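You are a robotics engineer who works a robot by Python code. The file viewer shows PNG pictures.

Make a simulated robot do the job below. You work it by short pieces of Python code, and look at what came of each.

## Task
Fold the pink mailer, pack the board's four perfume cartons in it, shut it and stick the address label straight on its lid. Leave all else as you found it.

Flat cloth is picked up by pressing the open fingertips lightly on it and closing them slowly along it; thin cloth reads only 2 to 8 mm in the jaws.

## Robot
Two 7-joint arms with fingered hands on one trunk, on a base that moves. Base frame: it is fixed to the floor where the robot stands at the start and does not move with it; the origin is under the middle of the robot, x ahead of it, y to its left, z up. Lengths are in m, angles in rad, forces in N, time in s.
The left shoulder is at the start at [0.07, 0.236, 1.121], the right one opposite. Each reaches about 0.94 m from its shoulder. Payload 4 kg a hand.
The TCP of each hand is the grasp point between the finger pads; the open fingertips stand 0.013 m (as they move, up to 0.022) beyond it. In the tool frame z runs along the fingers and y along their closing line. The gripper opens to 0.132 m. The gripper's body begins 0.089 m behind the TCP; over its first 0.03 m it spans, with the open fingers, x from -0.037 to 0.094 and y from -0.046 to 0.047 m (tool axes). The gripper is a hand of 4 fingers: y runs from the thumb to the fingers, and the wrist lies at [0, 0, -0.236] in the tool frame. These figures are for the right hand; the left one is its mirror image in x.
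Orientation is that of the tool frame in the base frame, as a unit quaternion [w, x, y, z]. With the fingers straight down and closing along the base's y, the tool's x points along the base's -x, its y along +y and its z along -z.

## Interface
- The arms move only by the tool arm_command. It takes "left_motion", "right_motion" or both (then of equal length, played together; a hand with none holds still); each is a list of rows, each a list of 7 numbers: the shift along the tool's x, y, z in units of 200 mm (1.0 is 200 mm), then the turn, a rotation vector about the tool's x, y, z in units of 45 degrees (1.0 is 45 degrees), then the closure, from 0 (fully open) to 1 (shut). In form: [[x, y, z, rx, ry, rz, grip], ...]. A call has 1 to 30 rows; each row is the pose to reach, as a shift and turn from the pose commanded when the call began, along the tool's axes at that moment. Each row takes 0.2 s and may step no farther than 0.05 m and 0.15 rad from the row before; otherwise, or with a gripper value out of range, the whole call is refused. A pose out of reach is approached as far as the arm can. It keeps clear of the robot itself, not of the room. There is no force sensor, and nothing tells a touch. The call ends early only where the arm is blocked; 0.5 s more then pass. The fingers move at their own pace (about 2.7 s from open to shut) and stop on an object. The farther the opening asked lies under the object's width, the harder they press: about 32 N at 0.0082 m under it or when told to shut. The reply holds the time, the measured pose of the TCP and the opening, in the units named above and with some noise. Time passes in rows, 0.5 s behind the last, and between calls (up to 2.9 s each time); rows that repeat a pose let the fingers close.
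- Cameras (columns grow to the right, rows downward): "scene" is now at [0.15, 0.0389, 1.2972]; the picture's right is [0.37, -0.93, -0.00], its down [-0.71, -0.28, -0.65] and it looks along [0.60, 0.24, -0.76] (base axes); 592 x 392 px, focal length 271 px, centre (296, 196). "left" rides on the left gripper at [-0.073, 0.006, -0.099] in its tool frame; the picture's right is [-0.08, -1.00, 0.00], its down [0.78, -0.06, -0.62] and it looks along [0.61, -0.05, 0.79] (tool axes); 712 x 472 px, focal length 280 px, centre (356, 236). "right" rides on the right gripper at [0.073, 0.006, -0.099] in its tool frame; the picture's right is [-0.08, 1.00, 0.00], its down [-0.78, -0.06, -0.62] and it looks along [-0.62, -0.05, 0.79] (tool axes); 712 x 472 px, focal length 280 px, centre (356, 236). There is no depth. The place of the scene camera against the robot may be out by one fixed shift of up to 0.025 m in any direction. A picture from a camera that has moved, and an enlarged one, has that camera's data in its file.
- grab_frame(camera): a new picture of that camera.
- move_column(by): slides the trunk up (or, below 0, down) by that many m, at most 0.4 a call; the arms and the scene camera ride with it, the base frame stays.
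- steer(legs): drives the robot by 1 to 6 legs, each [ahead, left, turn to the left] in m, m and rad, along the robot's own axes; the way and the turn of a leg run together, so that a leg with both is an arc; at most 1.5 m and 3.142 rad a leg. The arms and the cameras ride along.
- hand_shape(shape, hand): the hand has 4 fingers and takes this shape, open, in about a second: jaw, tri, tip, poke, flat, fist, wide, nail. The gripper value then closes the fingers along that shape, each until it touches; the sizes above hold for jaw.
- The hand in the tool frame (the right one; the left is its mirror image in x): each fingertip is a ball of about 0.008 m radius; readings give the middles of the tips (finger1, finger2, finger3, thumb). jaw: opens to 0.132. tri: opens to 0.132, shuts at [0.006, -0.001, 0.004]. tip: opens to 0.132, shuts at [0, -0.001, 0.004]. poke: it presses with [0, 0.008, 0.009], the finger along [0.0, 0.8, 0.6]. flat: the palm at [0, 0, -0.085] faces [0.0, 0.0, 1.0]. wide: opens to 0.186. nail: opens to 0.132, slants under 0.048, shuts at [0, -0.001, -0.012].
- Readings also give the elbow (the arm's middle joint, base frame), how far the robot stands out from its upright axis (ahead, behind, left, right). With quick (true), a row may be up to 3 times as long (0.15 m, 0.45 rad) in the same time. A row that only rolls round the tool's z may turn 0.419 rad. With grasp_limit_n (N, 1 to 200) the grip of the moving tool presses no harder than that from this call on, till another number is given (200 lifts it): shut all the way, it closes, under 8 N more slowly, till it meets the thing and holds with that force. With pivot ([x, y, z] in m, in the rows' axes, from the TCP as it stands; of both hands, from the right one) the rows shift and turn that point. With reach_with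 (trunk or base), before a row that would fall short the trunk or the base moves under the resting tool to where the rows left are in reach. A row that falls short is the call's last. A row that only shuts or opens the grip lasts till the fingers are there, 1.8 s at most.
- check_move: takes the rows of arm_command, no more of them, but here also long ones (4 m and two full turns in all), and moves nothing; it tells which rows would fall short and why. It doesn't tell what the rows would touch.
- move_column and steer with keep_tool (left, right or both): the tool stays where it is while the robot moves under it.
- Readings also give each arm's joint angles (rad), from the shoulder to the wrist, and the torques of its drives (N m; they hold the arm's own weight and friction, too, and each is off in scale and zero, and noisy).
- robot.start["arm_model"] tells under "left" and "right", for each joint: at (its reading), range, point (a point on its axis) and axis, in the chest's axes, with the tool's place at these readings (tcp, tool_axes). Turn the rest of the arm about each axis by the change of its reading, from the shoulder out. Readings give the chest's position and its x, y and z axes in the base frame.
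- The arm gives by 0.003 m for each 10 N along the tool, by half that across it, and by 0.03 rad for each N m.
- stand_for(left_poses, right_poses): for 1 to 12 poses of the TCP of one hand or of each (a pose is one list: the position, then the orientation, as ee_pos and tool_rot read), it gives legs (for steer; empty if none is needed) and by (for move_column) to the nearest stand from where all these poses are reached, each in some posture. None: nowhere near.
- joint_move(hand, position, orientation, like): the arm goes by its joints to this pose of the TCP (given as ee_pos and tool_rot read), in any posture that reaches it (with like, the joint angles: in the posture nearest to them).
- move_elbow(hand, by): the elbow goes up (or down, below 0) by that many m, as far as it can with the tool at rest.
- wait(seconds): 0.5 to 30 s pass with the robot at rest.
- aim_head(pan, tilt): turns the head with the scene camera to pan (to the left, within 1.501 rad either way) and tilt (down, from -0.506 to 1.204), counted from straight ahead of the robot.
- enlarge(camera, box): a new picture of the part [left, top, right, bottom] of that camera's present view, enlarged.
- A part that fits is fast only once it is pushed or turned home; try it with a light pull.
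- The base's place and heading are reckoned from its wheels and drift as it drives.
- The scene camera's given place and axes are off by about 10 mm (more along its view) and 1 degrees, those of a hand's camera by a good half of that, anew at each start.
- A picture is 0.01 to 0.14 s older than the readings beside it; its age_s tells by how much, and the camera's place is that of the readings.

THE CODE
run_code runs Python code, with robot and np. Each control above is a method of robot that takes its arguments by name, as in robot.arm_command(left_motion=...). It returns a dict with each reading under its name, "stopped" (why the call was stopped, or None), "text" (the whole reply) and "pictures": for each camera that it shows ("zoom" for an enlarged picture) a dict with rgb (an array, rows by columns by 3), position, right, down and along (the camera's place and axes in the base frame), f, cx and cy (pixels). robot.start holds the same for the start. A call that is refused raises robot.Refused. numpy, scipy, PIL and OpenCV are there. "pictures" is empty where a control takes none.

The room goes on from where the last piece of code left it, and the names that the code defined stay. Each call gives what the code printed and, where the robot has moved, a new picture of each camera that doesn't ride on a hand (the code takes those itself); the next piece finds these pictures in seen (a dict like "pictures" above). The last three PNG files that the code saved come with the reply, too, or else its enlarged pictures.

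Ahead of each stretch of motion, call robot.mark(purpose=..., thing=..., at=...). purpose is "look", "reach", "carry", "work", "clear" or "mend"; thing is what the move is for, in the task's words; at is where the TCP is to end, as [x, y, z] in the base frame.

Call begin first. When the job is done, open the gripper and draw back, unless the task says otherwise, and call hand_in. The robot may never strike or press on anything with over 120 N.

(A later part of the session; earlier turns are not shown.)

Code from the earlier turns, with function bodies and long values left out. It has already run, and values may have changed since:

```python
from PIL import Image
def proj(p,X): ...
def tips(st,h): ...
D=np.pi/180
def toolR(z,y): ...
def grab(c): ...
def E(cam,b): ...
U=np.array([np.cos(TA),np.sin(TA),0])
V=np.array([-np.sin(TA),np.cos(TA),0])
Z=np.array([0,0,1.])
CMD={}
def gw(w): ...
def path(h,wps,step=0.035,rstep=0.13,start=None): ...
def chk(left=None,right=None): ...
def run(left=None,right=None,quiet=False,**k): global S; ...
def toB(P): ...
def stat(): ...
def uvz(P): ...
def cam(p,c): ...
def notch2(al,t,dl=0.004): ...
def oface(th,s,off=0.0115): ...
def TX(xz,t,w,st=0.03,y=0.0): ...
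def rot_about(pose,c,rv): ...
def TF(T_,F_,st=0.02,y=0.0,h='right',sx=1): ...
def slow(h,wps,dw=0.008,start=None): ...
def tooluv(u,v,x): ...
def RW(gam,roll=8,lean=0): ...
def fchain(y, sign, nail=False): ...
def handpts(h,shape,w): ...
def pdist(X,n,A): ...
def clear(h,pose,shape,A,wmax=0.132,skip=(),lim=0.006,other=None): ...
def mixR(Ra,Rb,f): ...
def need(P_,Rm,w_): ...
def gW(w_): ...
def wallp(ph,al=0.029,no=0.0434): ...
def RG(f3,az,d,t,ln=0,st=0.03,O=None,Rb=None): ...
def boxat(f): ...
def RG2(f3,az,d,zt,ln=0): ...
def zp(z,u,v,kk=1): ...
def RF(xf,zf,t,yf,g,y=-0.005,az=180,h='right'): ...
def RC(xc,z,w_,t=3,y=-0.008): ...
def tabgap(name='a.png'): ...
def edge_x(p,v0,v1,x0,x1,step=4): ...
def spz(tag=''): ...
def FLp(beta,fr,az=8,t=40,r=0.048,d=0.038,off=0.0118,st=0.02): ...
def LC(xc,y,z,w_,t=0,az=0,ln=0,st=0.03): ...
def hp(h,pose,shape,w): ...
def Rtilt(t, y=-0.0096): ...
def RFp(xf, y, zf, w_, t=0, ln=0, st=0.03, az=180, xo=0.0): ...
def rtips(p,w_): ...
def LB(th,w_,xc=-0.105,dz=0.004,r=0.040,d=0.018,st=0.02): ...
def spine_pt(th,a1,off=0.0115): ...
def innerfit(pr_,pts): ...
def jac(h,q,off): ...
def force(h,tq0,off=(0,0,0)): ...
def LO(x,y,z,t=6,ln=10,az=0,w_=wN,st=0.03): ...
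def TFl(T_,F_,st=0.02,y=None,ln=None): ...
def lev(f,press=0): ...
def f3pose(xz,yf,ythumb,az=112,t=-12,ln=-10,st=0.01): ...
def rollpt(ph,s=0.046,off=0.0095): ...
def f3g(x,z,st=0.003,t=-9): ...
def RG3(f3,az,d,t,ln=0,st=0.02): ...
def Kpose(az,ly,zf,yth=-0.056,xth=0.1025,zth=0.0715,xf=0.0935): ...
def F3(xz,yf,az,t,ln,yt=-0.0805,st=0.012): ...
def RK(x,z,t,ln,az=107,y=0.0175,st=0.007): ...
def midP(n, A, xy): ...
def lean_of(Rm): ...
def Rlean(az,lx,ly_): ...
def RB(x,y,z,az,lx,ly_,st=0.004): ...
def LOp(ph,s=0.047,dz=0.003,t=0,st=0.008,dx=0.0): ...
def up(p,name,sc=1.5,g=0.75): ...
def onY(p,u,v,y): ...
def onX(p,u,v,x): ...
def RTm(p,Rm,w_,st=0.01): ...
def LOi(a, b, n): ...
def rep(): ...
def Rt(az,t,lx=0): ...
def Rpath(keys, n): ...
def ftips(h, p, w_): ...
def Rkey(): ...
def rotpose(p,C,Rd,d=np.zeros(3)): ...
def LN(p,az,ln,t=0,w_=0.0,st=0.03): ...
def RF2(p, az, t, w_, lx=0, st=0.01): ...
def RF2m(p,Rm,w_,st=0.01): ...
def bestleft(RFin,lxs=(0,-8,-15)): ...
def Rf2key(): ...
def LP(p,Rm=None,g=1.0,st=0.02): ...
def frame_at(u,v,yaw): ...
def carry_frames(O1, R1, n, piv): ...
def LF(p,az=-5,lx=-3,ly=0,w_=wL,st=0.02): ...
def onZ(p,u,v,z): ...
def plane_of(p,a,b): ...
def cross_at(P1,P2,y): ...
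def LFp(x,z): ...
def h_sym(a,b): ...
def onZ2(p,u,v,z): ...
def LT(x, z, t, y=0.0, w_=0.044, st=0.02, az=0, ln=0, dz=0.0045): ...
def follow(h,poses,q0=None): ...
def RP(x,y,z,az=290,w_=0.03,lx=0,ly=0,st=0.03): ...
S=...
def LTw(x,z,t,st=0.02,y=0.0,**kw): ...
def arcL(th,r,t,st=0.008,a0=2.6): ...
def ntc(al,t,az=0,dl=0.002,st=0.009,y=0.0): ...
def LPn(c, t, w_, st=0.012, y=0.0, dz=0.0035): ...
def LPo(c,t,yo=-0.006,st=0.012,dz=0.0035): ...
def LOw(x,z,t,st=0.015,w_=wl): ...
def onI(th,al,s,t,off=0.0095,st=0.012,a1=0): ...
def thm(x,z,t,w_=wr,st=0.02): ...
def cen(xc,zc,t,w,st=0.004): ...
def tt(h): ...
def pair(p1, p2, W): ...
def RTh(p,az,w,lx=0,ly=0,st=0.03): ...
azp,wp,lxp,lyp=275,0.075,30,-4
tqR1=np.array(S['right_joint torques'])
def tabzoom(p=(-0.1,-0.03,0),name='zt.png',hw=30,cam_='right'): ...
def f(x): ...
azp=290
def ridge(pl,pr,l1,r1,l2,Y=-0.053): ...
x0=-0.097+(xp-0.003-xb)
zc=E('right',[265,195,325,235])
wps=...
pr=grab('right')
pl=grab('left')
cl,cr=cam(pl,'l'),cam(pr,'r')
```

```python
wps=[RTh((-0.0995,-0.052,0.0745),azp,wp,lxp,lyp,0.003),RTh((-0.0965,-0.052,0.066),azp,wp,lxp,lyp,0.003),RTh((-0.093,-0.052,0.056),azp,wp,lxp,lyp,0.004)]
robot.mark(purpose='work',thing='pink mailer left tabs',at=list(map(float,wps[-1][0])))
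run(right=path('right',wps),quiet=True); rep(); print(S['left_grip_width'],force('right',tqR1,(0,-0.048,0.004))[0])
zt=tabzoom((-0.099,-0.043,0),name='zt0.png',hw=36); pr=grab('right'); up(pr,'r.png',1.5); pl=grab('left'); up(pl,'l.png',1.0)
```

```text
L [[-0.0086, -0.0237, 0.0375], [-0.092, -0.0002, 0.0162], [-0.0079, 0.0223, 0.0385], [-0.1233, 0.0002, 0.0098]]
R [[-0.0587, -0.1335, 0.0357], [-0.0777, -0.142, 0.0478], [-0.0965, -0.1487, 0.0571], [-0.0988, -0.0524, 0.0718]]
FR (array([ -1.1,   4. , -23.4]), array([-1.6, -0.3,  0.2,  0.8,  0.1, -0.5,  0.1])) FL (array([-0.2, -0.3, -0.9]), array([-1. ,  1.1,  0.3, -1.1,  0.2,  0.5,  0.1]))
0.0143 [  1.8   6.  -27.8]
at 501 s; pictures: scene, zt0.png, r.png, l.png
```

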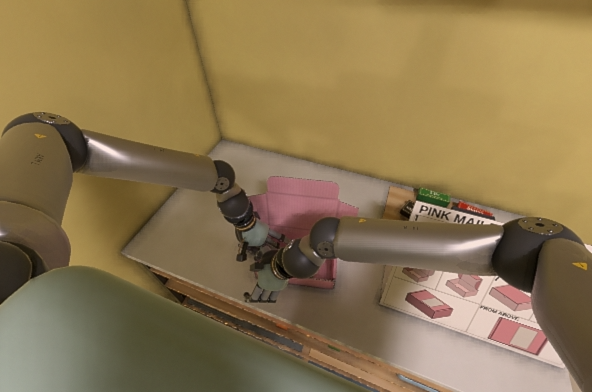

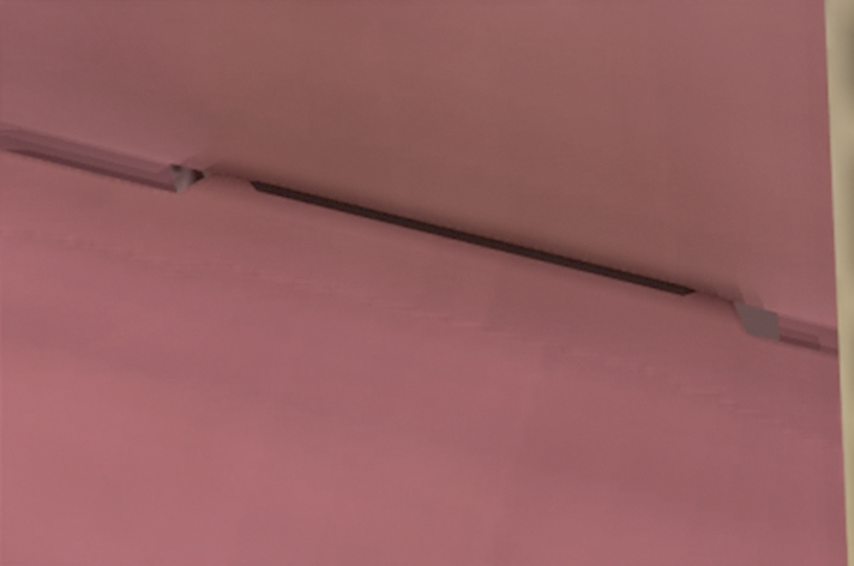

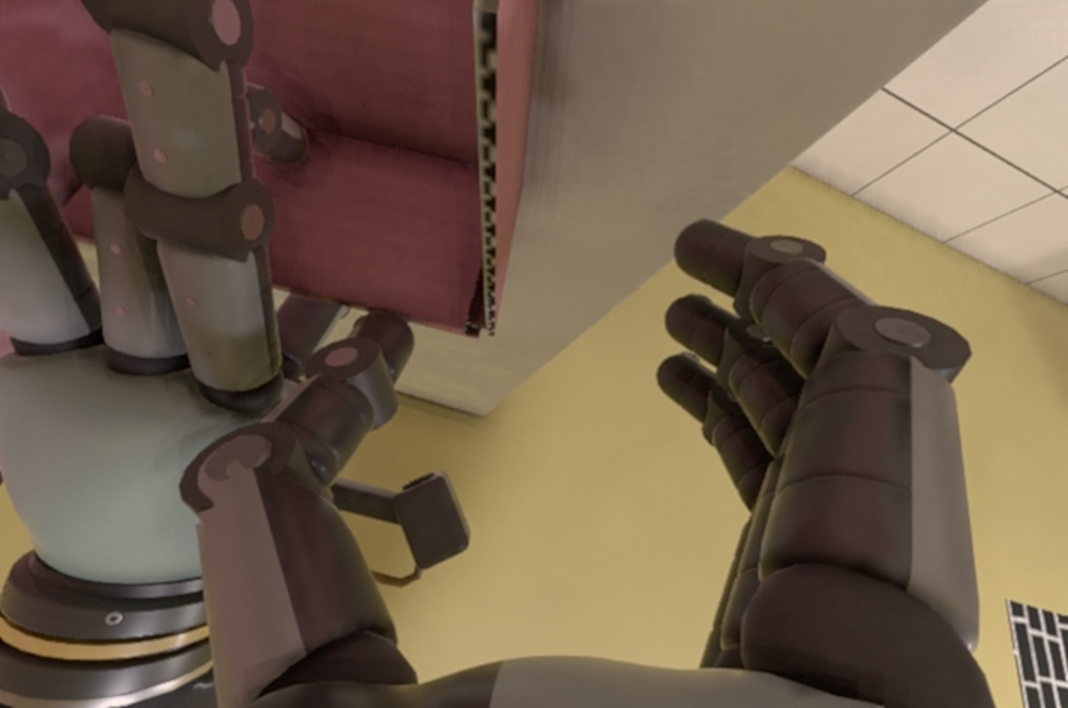

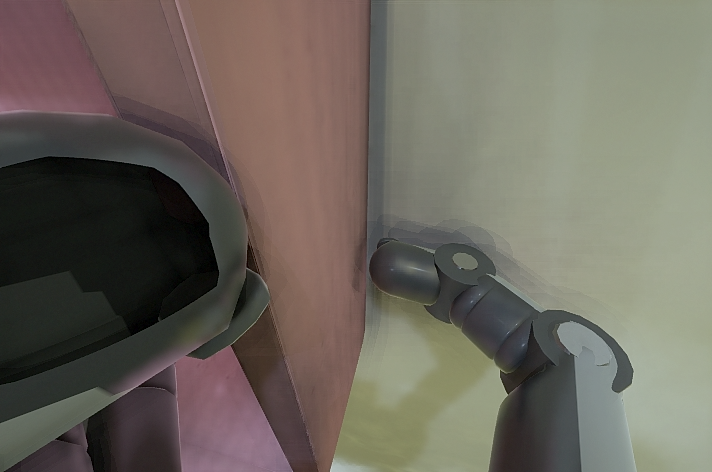

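```python
wps=[RTh((-0.0965,-0.052,0.067),azp,wp,lxp,lyp,0.008),RTh((-0.0995,-0.052,0.078),azp,wp,lxp,lyp,0.008),RTh((-0.092,-0.056,0.10),azp,wp,lxp,lyp,0.02),RTh((-0.03,-0.06,0.16),azp,wp,25,lyp,0.04)]
robot.mark(purpose='clear',thing='pink mailer left wall',at=list(map(float,wps[-1][0])))
run(right=path('right',wps),quiet=True); rep()
ps=grab('scene'); up(ps,'s.png',2)
zs=E('scene',[370,160,520,260]); up(zs,'zs.png',2,0.7)
print(uvz(np.array(ps['position'])), S['trunk travel left (down, up)']); print([k for k in S])
```

```text
L [[-0.0072, -0.0212, 0.0367], [-0.0906, 0.0022, 0.015], [-0.0065, 0.0248, 0.0376], [-0.1218, 0.0026, 0.0085]]
R [[0.0135, -0.1391, 0.1329], [-0.0069, -0.1471, 0.143], [-0.0266, -0.1535, 0.1502], [-0.0304, -0.0593, 0.1599]]
FR (array([-2. , -1.4,  4. ]), array([-1.7,  0.1,  1.4, -0.3, -0.2,  0. ,  0.1])) FL (array([-0.2, -0.4, -0.7]), array([-1. ,  1.7, -0. , -0.8,  0.4,  0.4,  0. ]))
[ 0.244 -0.086  1.476] [-0.778, 0.162]
['stopped', 'text', 'time', 'left_ee_pos', 'left_tool_rot', 'left_grip_width', 'left_shape', 'left_fingertips', 'left_joint angles', 'left_joint torques', 'left_elbow', 'right_ee_pos', 'right_tool_rot', 'right_grip_width', 'right_shape', 'right_fingertips', 'right_joint angles', 'right_joint torques', 'right_elbow', "right joints allow a turn about the tool's z of", 'trunk travel left (down, up)', 'robot x, y, heading', 'stands out', 'chest position', 'chest axes', 'head pan, tilt', 'pictures']
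at 503 s; pictures: scene, s.png, zs.png
```

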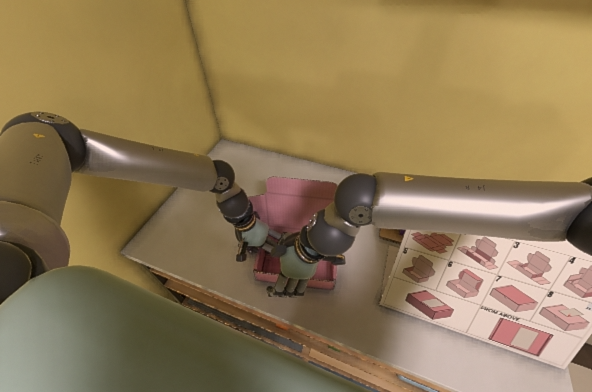

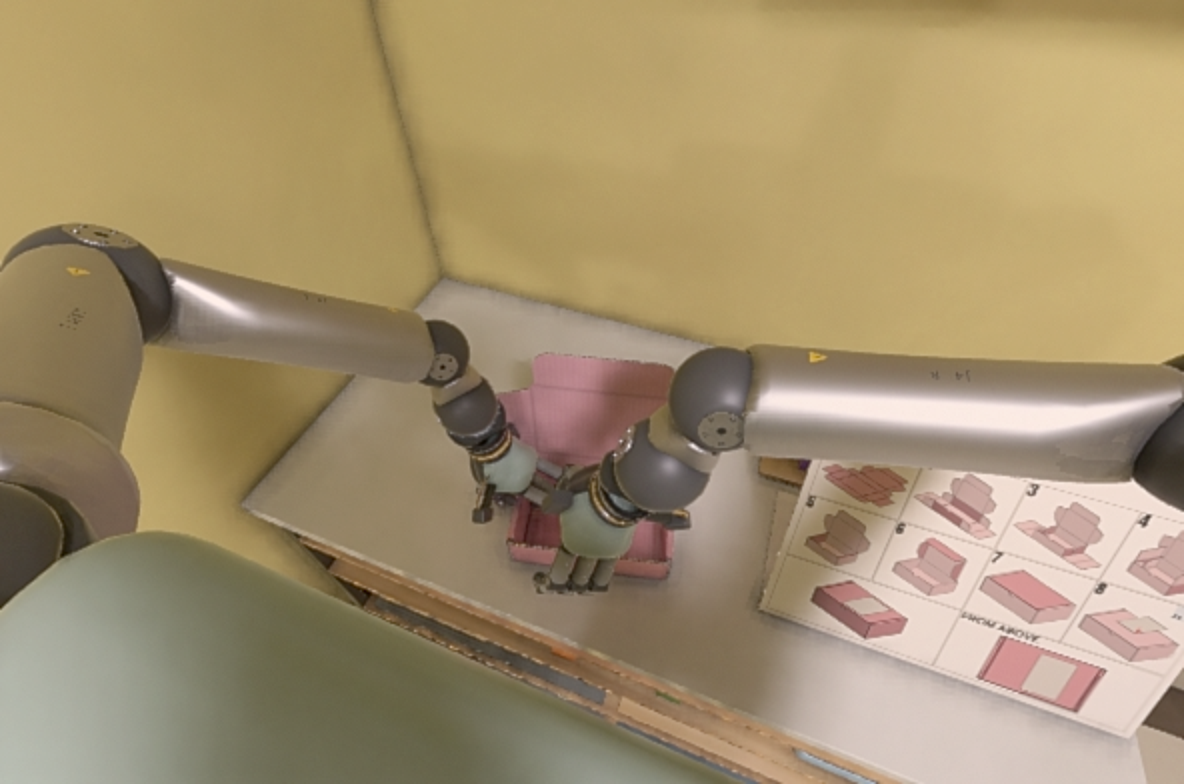

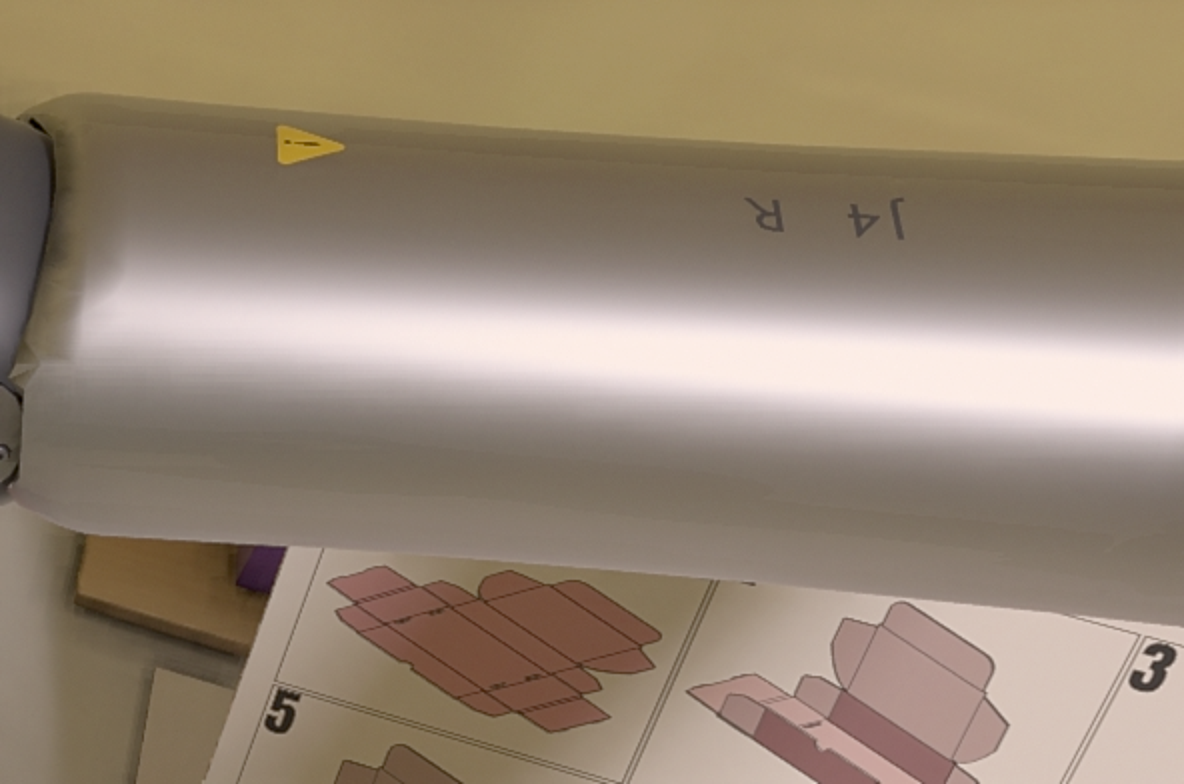

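```python
def W(u,v,z): return U*u+V*v+Z*z if len(U)==3 else np.r_[U*u+V*v,z]
pics={}
def scan(n,o,d=0):
    if isinstance(o,dict):
        if 'rgb' in o and 'position' in o: pics[n]=o
        elif d<3:
            for k_,v_ in list(o.items())[:60]: scan(f'{n}[{k_!r}]',v_,d+1)
    elif isinstance(o,(list,tuple)) and d<3:
        for i,v_ in enumerate(o[:40]): scan(f'{n}[{i}]',v_,d+1)
for n,o in list(globals().items()):
    if n not in('pics',) and not n.startswith('_'): scan(n,o)
scan('start',robot.start)
seenid=set(); out=[]
for n,p in pics.items():
    if id(p['rgb']) in seenid: continue
    seenid.add(id(p['rgb']))
    c=W(0.86,-0.28,0.78); d=c-np.array(p['position'])
    if d@np.array(p['along'])>0:
        u,v=proj(p,c[None])[0]; h,w_=p['rgb'].shape[:2]
        if 0<u<w_ and 0<v<h: out.append(n); print(n,uvz(np.array(p['position'])),round(p['f']),int(u),int(v))
```

```text
seen['scene'] [ 0.244 -0.086  1.476] 271 423 216
zs [ 0.244 -0.086  1.476] 1064 212 221
st['pictures']['scene'] [ 0.153 -0.022  1.297] 271 372 129
st['pictures']['right'] [ 0.284 -0.184  1.147] 280 435 330
obsS[4][0] [ 0.153 -0.022  1.297] 892 41 13
cr1 [ 0.408 -0.154  1.327] 280 326 242
cs1 [ 0.206 -0.069  1.488] 271 428 209
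r2 [0.452 0.018 0.885] 280 362 471
pl_ [0.458 0.267 0.849] 280 277 183
l3 [0.248 0.11  0.891] 280 164 97
s3 [ 0.242 -0.084  1.476] 271 423 216
s4 [ 0.244 -0.086  1.473] 271 424 216
r21 [ 0.449 -0.033  0.875] 280 172 463
ps [ 0.244 -0.086  1.476] 271 423 216
l31 [0.447 0.172 0.834] 280 25 310
l32 [0.449 0.167 0.834] 280 5 351
z32 [ 0.242 -0.086  1.477] 591 565 145
l33 [0.449 0.168 0.835] 280 4 349
l34 [0.449 0.168 0.835] 280 3 349
l35 [0.449 0.167 0.835] 280 2 354
l36 [0.449 0.166 0.835] 280 3 354
r37 [ 0.445 -0.039  0.939] 280 178 433
l37 [0.449 0.166 0.835] 280 2 354
l40 [0.449 0.166 0.835] 280 3 354
r42 [ 0.446 -0.02   0.947] 280 195 399
l42 [0.449 0.165 0.837] 280 3 353
r43 [ 0.447 -0.02   0.944] 280 191 404
l44 [0.449 0.165 0.837] 280 4 353
l48 [0.45  0.164 0.835] 280 12 378
l49 [0.498 0.279 0.815] 280 462 285
l50 [0.498 0.275 0.816] 280 465 287
l51 [0.497 0.274 0.816] 280 464 287
l52 [0.504 0.271 0.816] 280 471 282
S2_['pictures']['left'] [0.504 0.271 0.816] 280 471 282
l53 [0.505 0.271 0.813] 280 471 280
l54 [0.505 0.271 0.813] 280 471 280
l55 [0.504 0.272 0.812] 280 474 281
l56 [0.505 0.27  0.814] 280 474 280
l57 [0.457 0.18  0.915] 280 74 280
obs2[0][1] [0.419 0.177 0.922] 280 39 339
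obs2[5][1] [ 0.446 -0.037  0.867] 280 181 452
l58 [0.495 0.166 0.842] 280 52 322
r61 [0.441 0.045 0.925] 280 587 427
r62 [0.449 0.046 0.926] 280 570 416
r64 [ 0.446 -0.042  0.901] 280 170 460
r65 [ 0.445 -0.048  0.9  ] 280 177 458
r66 [ 0.445 -0.044  0.89 ] 280 175 462
r67 [ 0.448 -0.047  0.883] 280 172 471
r68 [ 0.446 -0.046  0.882] 280 172 470
r70 [ 0.446 -0.03   0.867] 280 180 448
r72 [ 0.447 -0.02   0.878] 280 184 431
r73 [ 0.447 -0.048  0.87 ] 280 177 469
at 503 s; pictures: none, as the robot has not moved
```

```python
def crop(p,box,sc,g=0.7):
    im=Image.fromarray(np.clip((p['rgb']/255.)**g*255,0,255).astype(np.uint8)).crop(box); return im.resize((int(im.width*sc),int(im.height*sc)),Image.BICUBIC)
up(pics['cr1'],'a.png',2); up(pics['l49'],'b.png',2); up(pics['pl_'],'c.png',2)
```

```text
at 503 s; pictures: a.png, b.png, c.png
```

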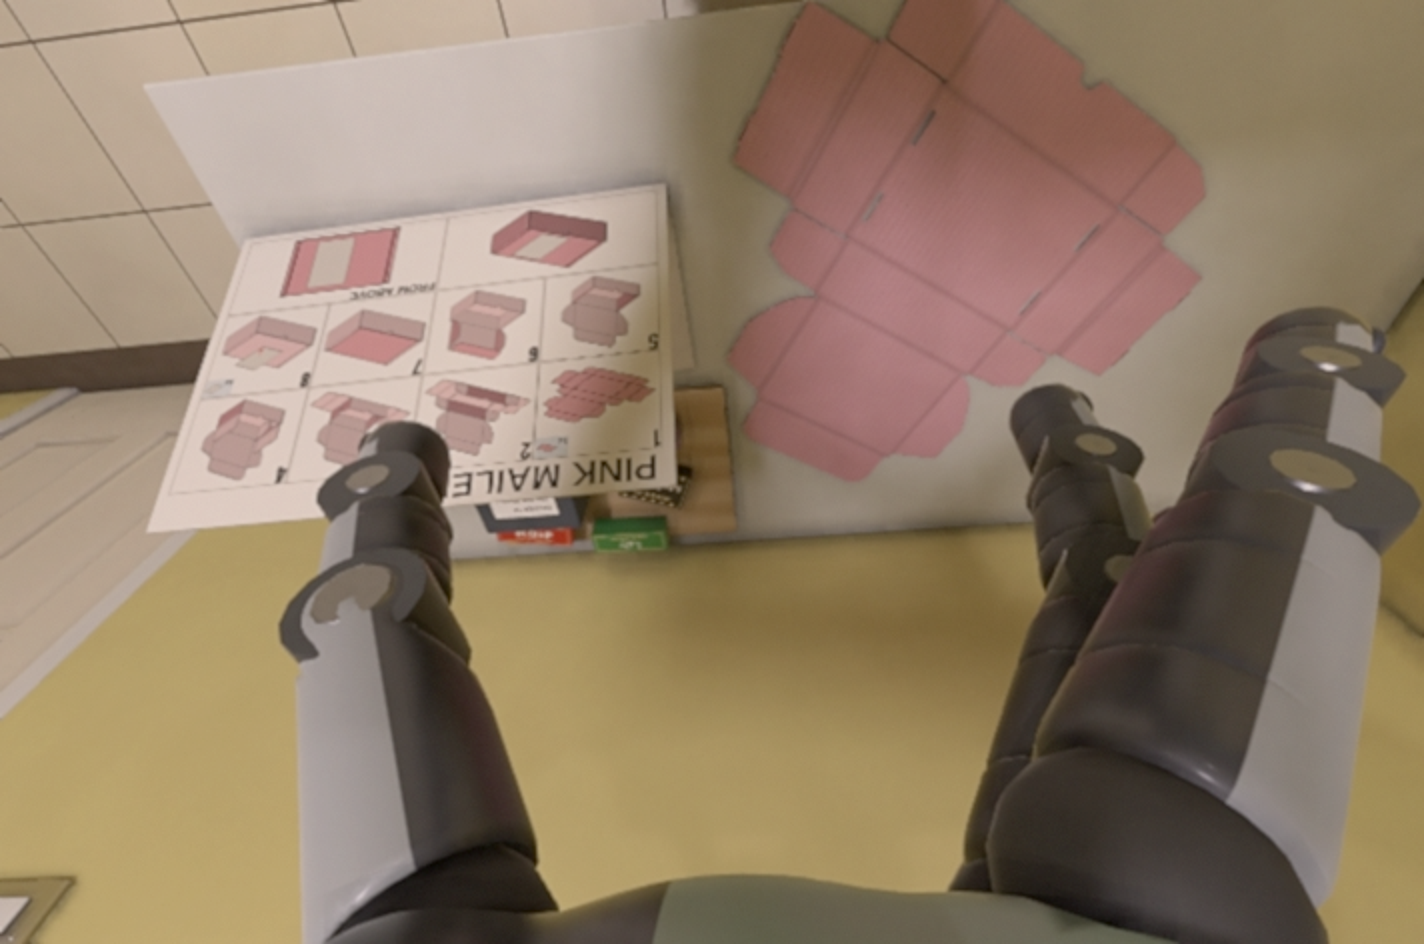

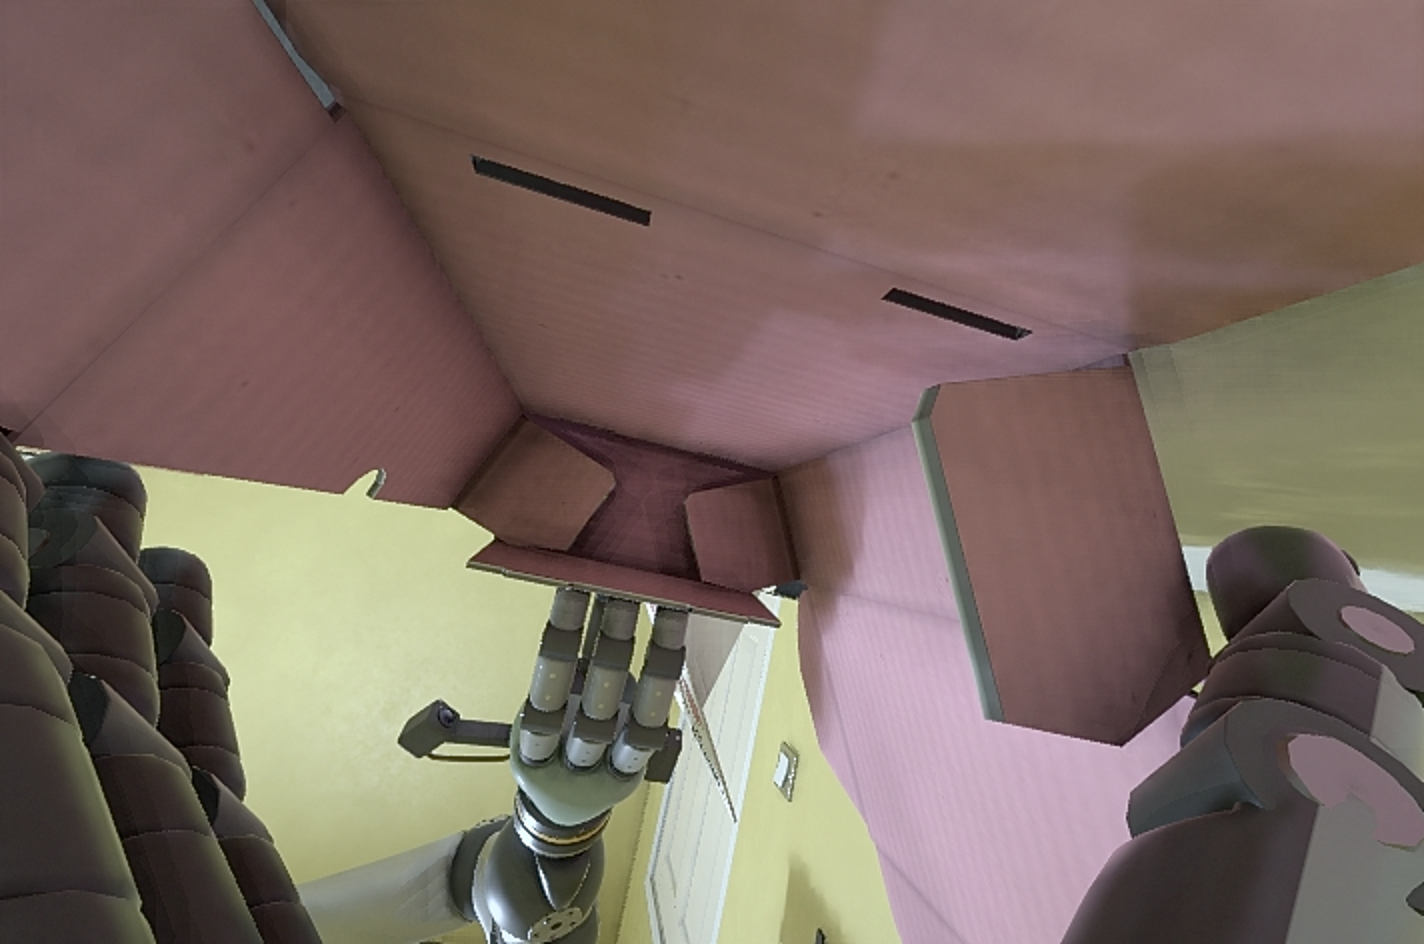

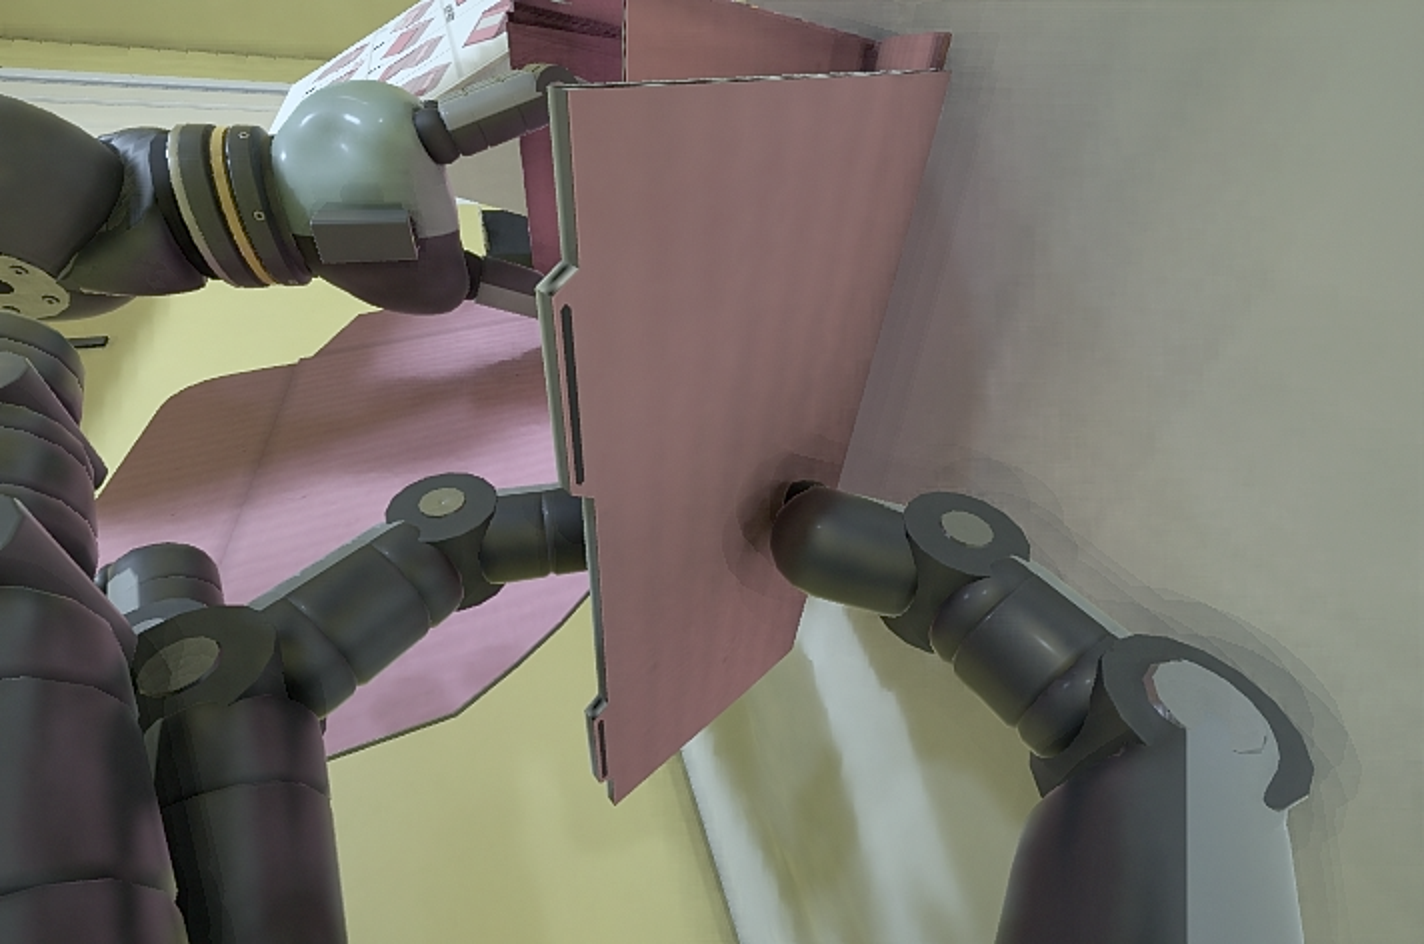

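```python
def WR(az,tilt=0,taz=0):
    # az: direction of tool y, degrees from +u toward +v; fingers tilted by 'tilt' toward azimuth taz
    d=W(np.cos(taz*D),np.sin(taz*D),0); z=d*np.sin(tilt*D)-Z*np.cos(tilt*D)
    return toolR(z,W(np.cos(az*D),np.sin(az*D),0))
print(uvz(CMD['right'][0]),uvz(CMD['right'][1].T), S["right joints allow a turn about the tool's z of"])
wr_=[(W(0.50,-0.06,1.04),WR(165,12,60),gw(0.09),0.05),(W(0.60,-0.19,1.12),WR(125,8,10),gw(0.11),0.05),(W(0.71,-0.27,1.12),WR(90,10,0),gw(0.12),0.05)]
ppR=path('right',wr_,rstep=0.14)
wl_=[cen(0.104,0.022,14,0.04,0.01),cen(0.104,0.095,14,0.05,0.025),cen(0.16,0.14,10,0.07,0.04)]
ppL=path('left',wl_)
print(len(ppR),len(ppL)); follow('right',ppR[::2]+ppR[-1:]); follow('left',ppL[::2]); chk(left=ppL,right=ppR)
```

```text
[0.454 0.036 0.906] [[ 0.433 -0.816 -0.383]
 [-0.902 -0.39  -0.188]
 [ 0.005  0.426 -0.904]] [3.491, -3.142]
17 8
[ 1.53  0.12 -1.8   1.94 -0.97 -0.24 -0.16] err 0.0000 0.000 elb [ 0.511 -0.372  1.278] wrist [ 0.454 -0.073  1.146]
[ 1.75  0.12 -1.84  2.02 -0.99 -0.12  0.21] err 0.0000 0.000 elb [ 0.508 -0.374  1.354] wrist [ 0.459 -0.086  1.197]
[ 1.95  0.13 -1.87  2.05 -1.    0.05  0.5 ] err 0.0000 0.000 elb [ 0.49  -0.379  1.419] wrist [ 0.469 -0.098  1.247]
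[ 2.08  0.19 -1.9   2.05 -1.02  0.18  0.69] err 0.0000 0.000 elb [ 0.471 -0.398  1.459] wrist [ 0.489 -0.119  1.285]
[ 2.16  0.26 -1.95  2.02 -1.05  0.27  0.81] err 0.0000 0.000 elb [ 0.455 -0.425  1.481] wrist [ 0.518 -0.15   1.313]
[ 2.24  0.31 -2.01  1.96 -1.08  0.36  0.91] err 0.0000 0.000 elb [ 0.438 -0.443  1.498] wrist [ 0.55 -0.18  1.34]
[ 2.26  0.35 -2.07  1.86 -1.12  0.4   0.99] err 0.0000 0.000 elb [ 0.432 -0.454  1.501] wrist [ 0.588 -0.211  1.354]
[ 2.23  0.37 -2.12  1.73 -1.14  0.4   1.07] err 0.0000 0.000 elb [ 0.437 -0.462  1.49 ] wrist [ 0.628 -0.241  1.353]
[ 2.19  0.37 -2.15  1.57 -1.16  0.41  1.16] err 0.0000 0.000 elb [ 0.445 -0.463  1.478] wrist [ 0.669 -0.27   1.353]
[ 2.19  0.37 -2.15  1.57 -1.16  0.41  1.16] err 0.0000 0.000 elb [ 0.445 -0.463  1.478] wrist [ 0.669 -0.27   1.353]
[ 1.03  1.   -1.59  1.73 -0.95 -0.18  0.74] err 0.0000 0.000 elb [0.35  0.385 1.188] wrist [0.538 0.192 0.992]
[ 1.04  1.   -1.6   1.74 -0.96 -0.17  0.76] err 0.0000 0.000 elb [0.351 0.385 1.191] wrist [0.538 0.19  0.996]
[ 1.21  1.05 -1.69  1.85 -1.01 -0.13  0.86] err 0.0000 0.000 elb [0.352 0.395 1.225] wrist [0.538 0.19  1.045]
[ 1.4   1.13 -1.79  1.93 -1.08 -0.07  0.91] err 0.0000 0.000 elb [0.341 0.41  1.263] wrist [0.536 0.211 1.094]
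every row is in reach
left fingertips at the last pose, as now bent (base frame): [[0.455, 0.287, 0.91], [0.431, 0.373, 0.894], [0.495, 0.31, 0.911], [0.415, 0.399, 0.89]]
right fingertips at the last pose, as now bent (base frame): [[0.719, 0.059, 1.112], [0.74, 0.068, 1.116], [0.761, 0.077, 1.12], [0.776, -0.017, 1.117]]
at 503 s; pictures: scene
```

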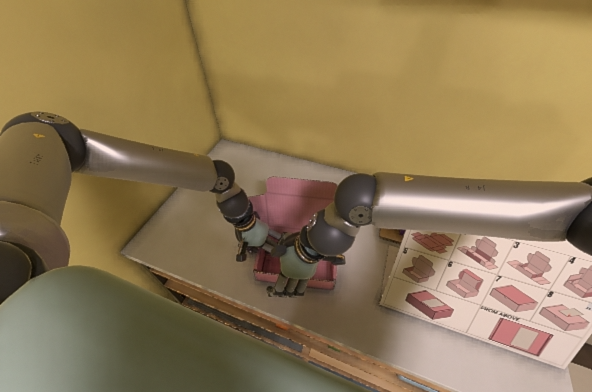

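```python
robot.mark(purpose='reach',thing='perfume cartons on the board',at=list(map(float,wr_[-1][0])))
run(left=ppL,right=ppR,quiet=True,grasp_limit_n=200); stat()
prB=grab('right'); up(prB,'r.png',2); psB=grab('scene'); up(psB,'s.png',2)
```

```text
t 507.5 chest [0.1385, -0.0765, 1.299]
left box [-0.157   0.0015  0.1266] err(box)mm [ 0.9  1.5 -4.9] rot [-0.004  0.008  0.002] w 0.0702 elb uvz [0.332 0.418 1.284]
   q [1.55, 1.162, -1.908, 1.958, -1.11, -0.037, 0.908] tq [13.34, 1.42, 8.66, 0.77, 0.22, 0.3, -0.03]
right box [0.3199 0.1034 0.3679] err(box)mm [-1.5 -2.9  1.2] rot [ 0.003 -0.008  0.004] w 0.1201 elb uvz [ 0.449 -0.474  1.462]
   q [2.122, 0.412, -2.021, 1.569, -1.278, 0.337, 1.121] tq [21.07, -0.41, 7.88, -2.31, -0.13, -0.16, 0.37]
at 508 s; pictures: scene, r.png, s.png
```

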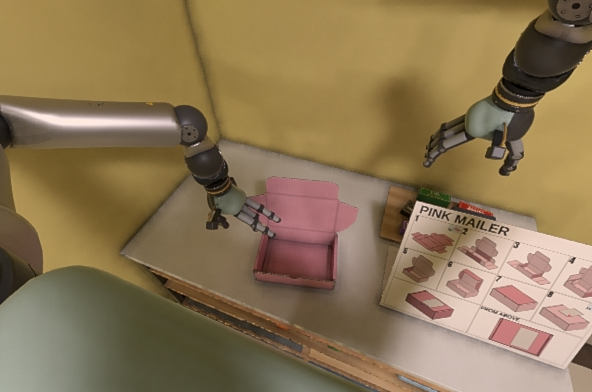

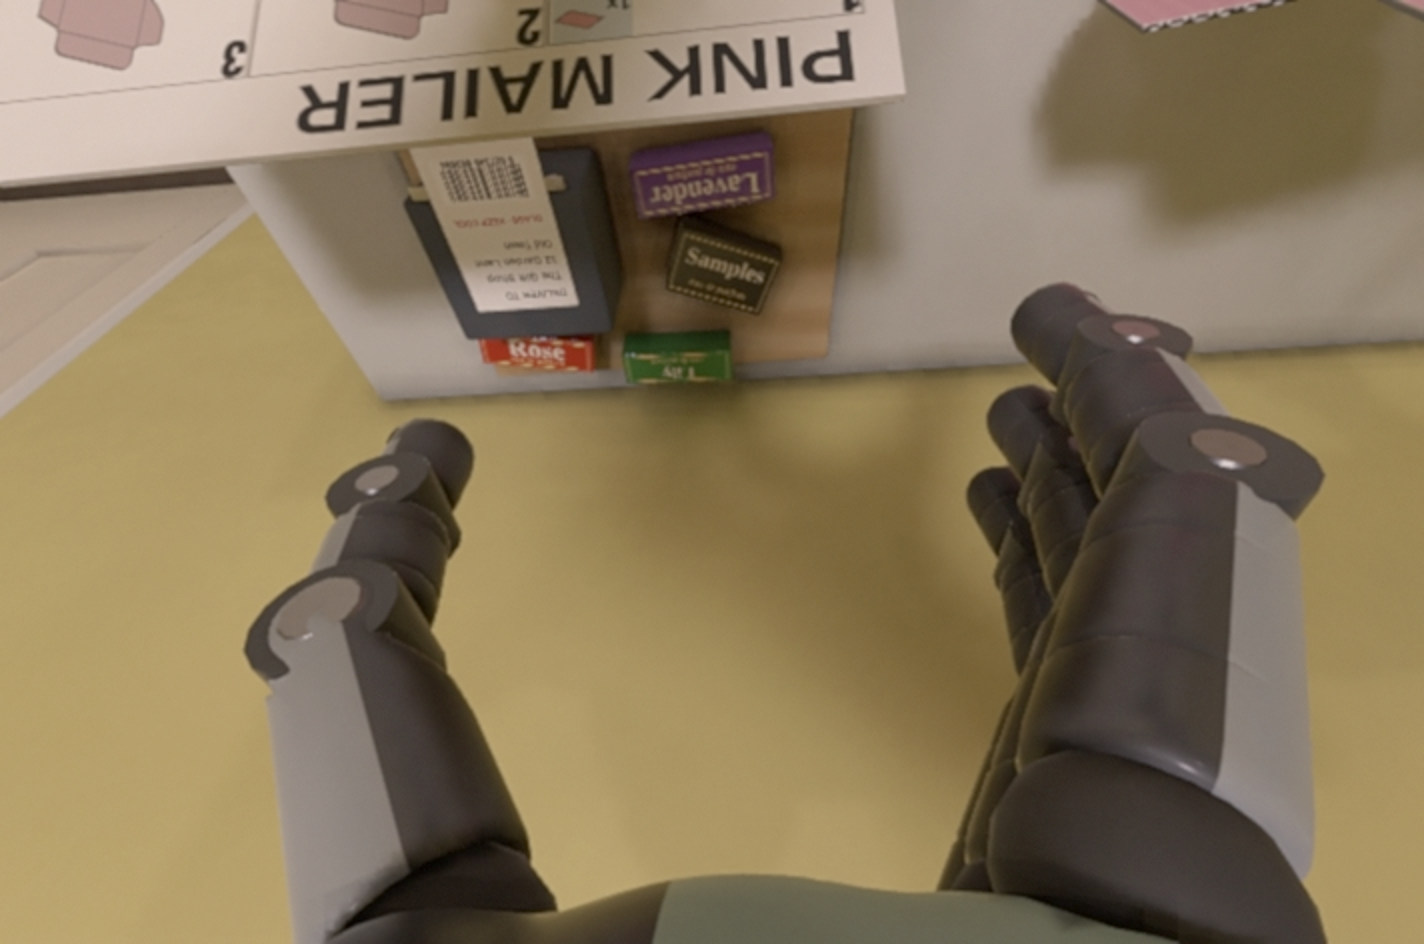

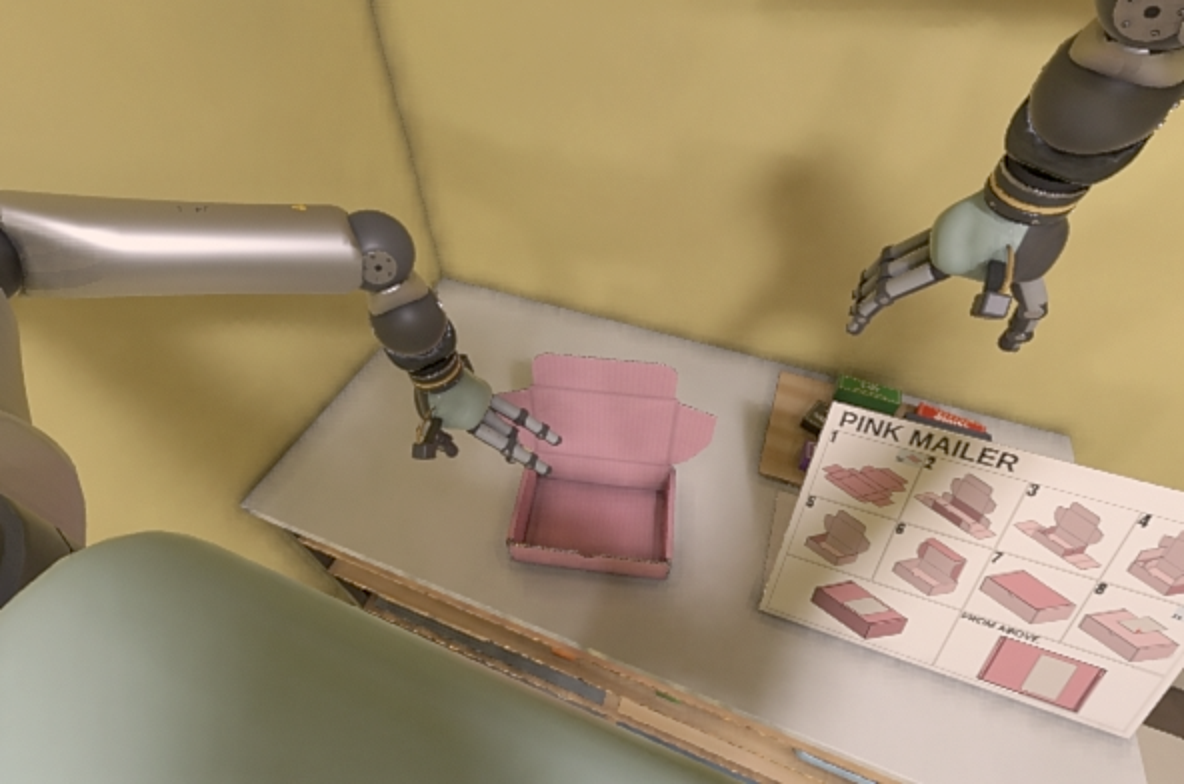

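```python
zB1=E('right',[295,50,415,130]); zB2=E('right',[295,120,415,200]); zB3=E('right',[190,55,400,195]); zB4=E('right',[220,135,316,199]); zB5=E('right',[195,55,315,135])
zS1=E('scene',[385,175,505,255])
up(zB1,'a.png',2,0.6); up(zB2,'b.png',2,0.6); up(zS1,'c.png',2,0.6)
```

```text
at 508 s; pictures: a.png, b.png, c.png
```

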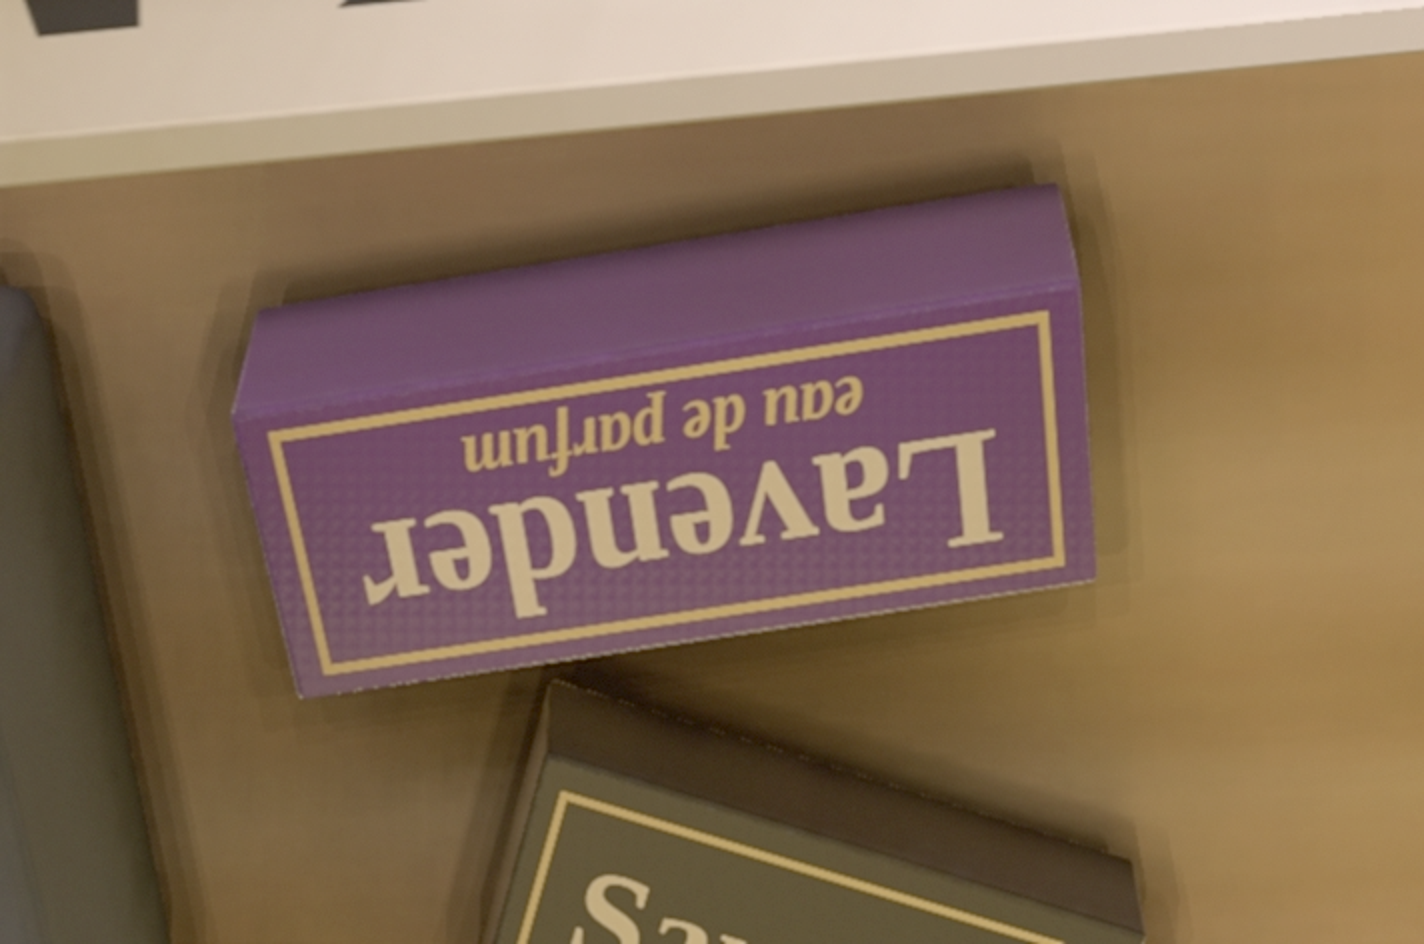

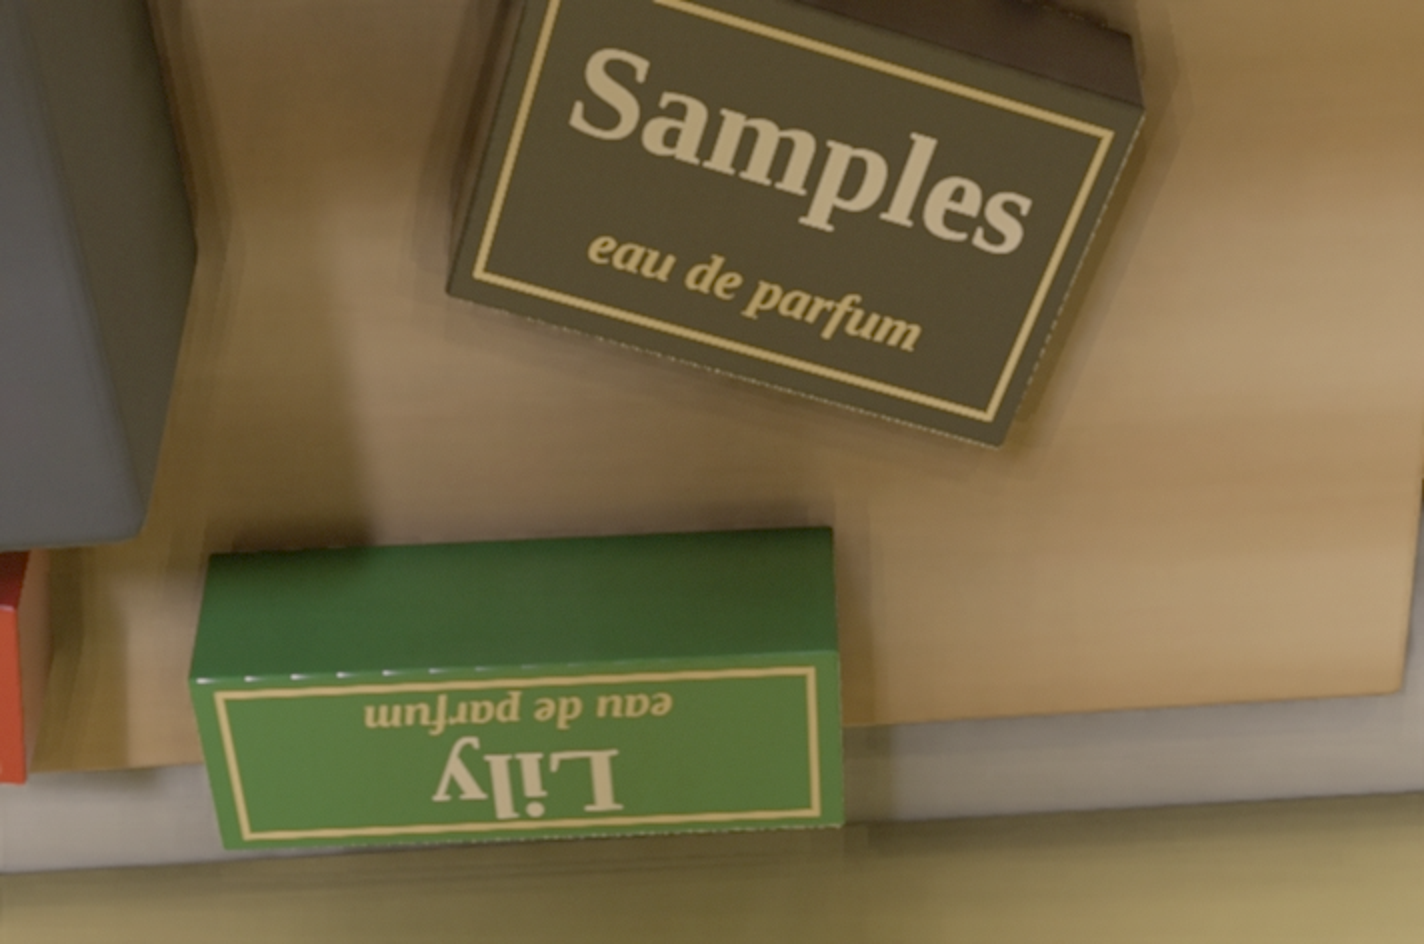

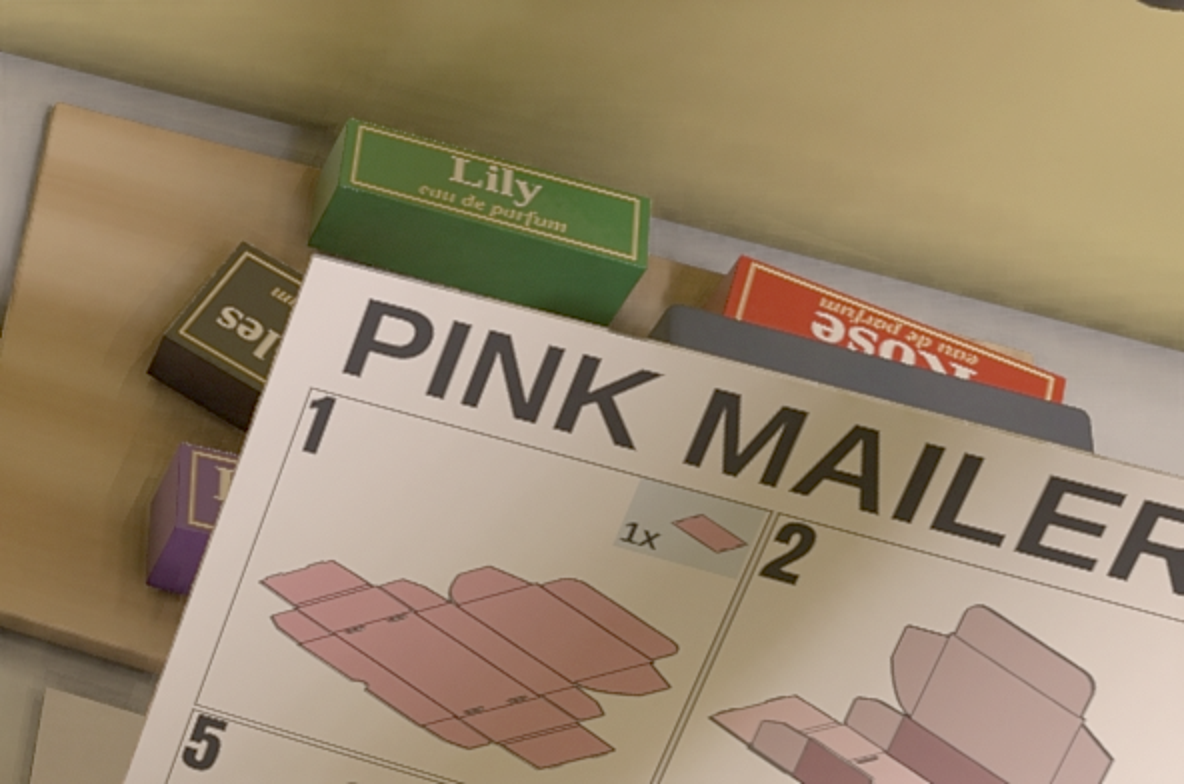

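```python
up(zB3,'a.png',2,0.6); up(zB4,'b.png',2,0.6); up(zB5,'c.png',2,0.6)
```

```text
at 508 s; pictures: a.png, b.png, c.png
```

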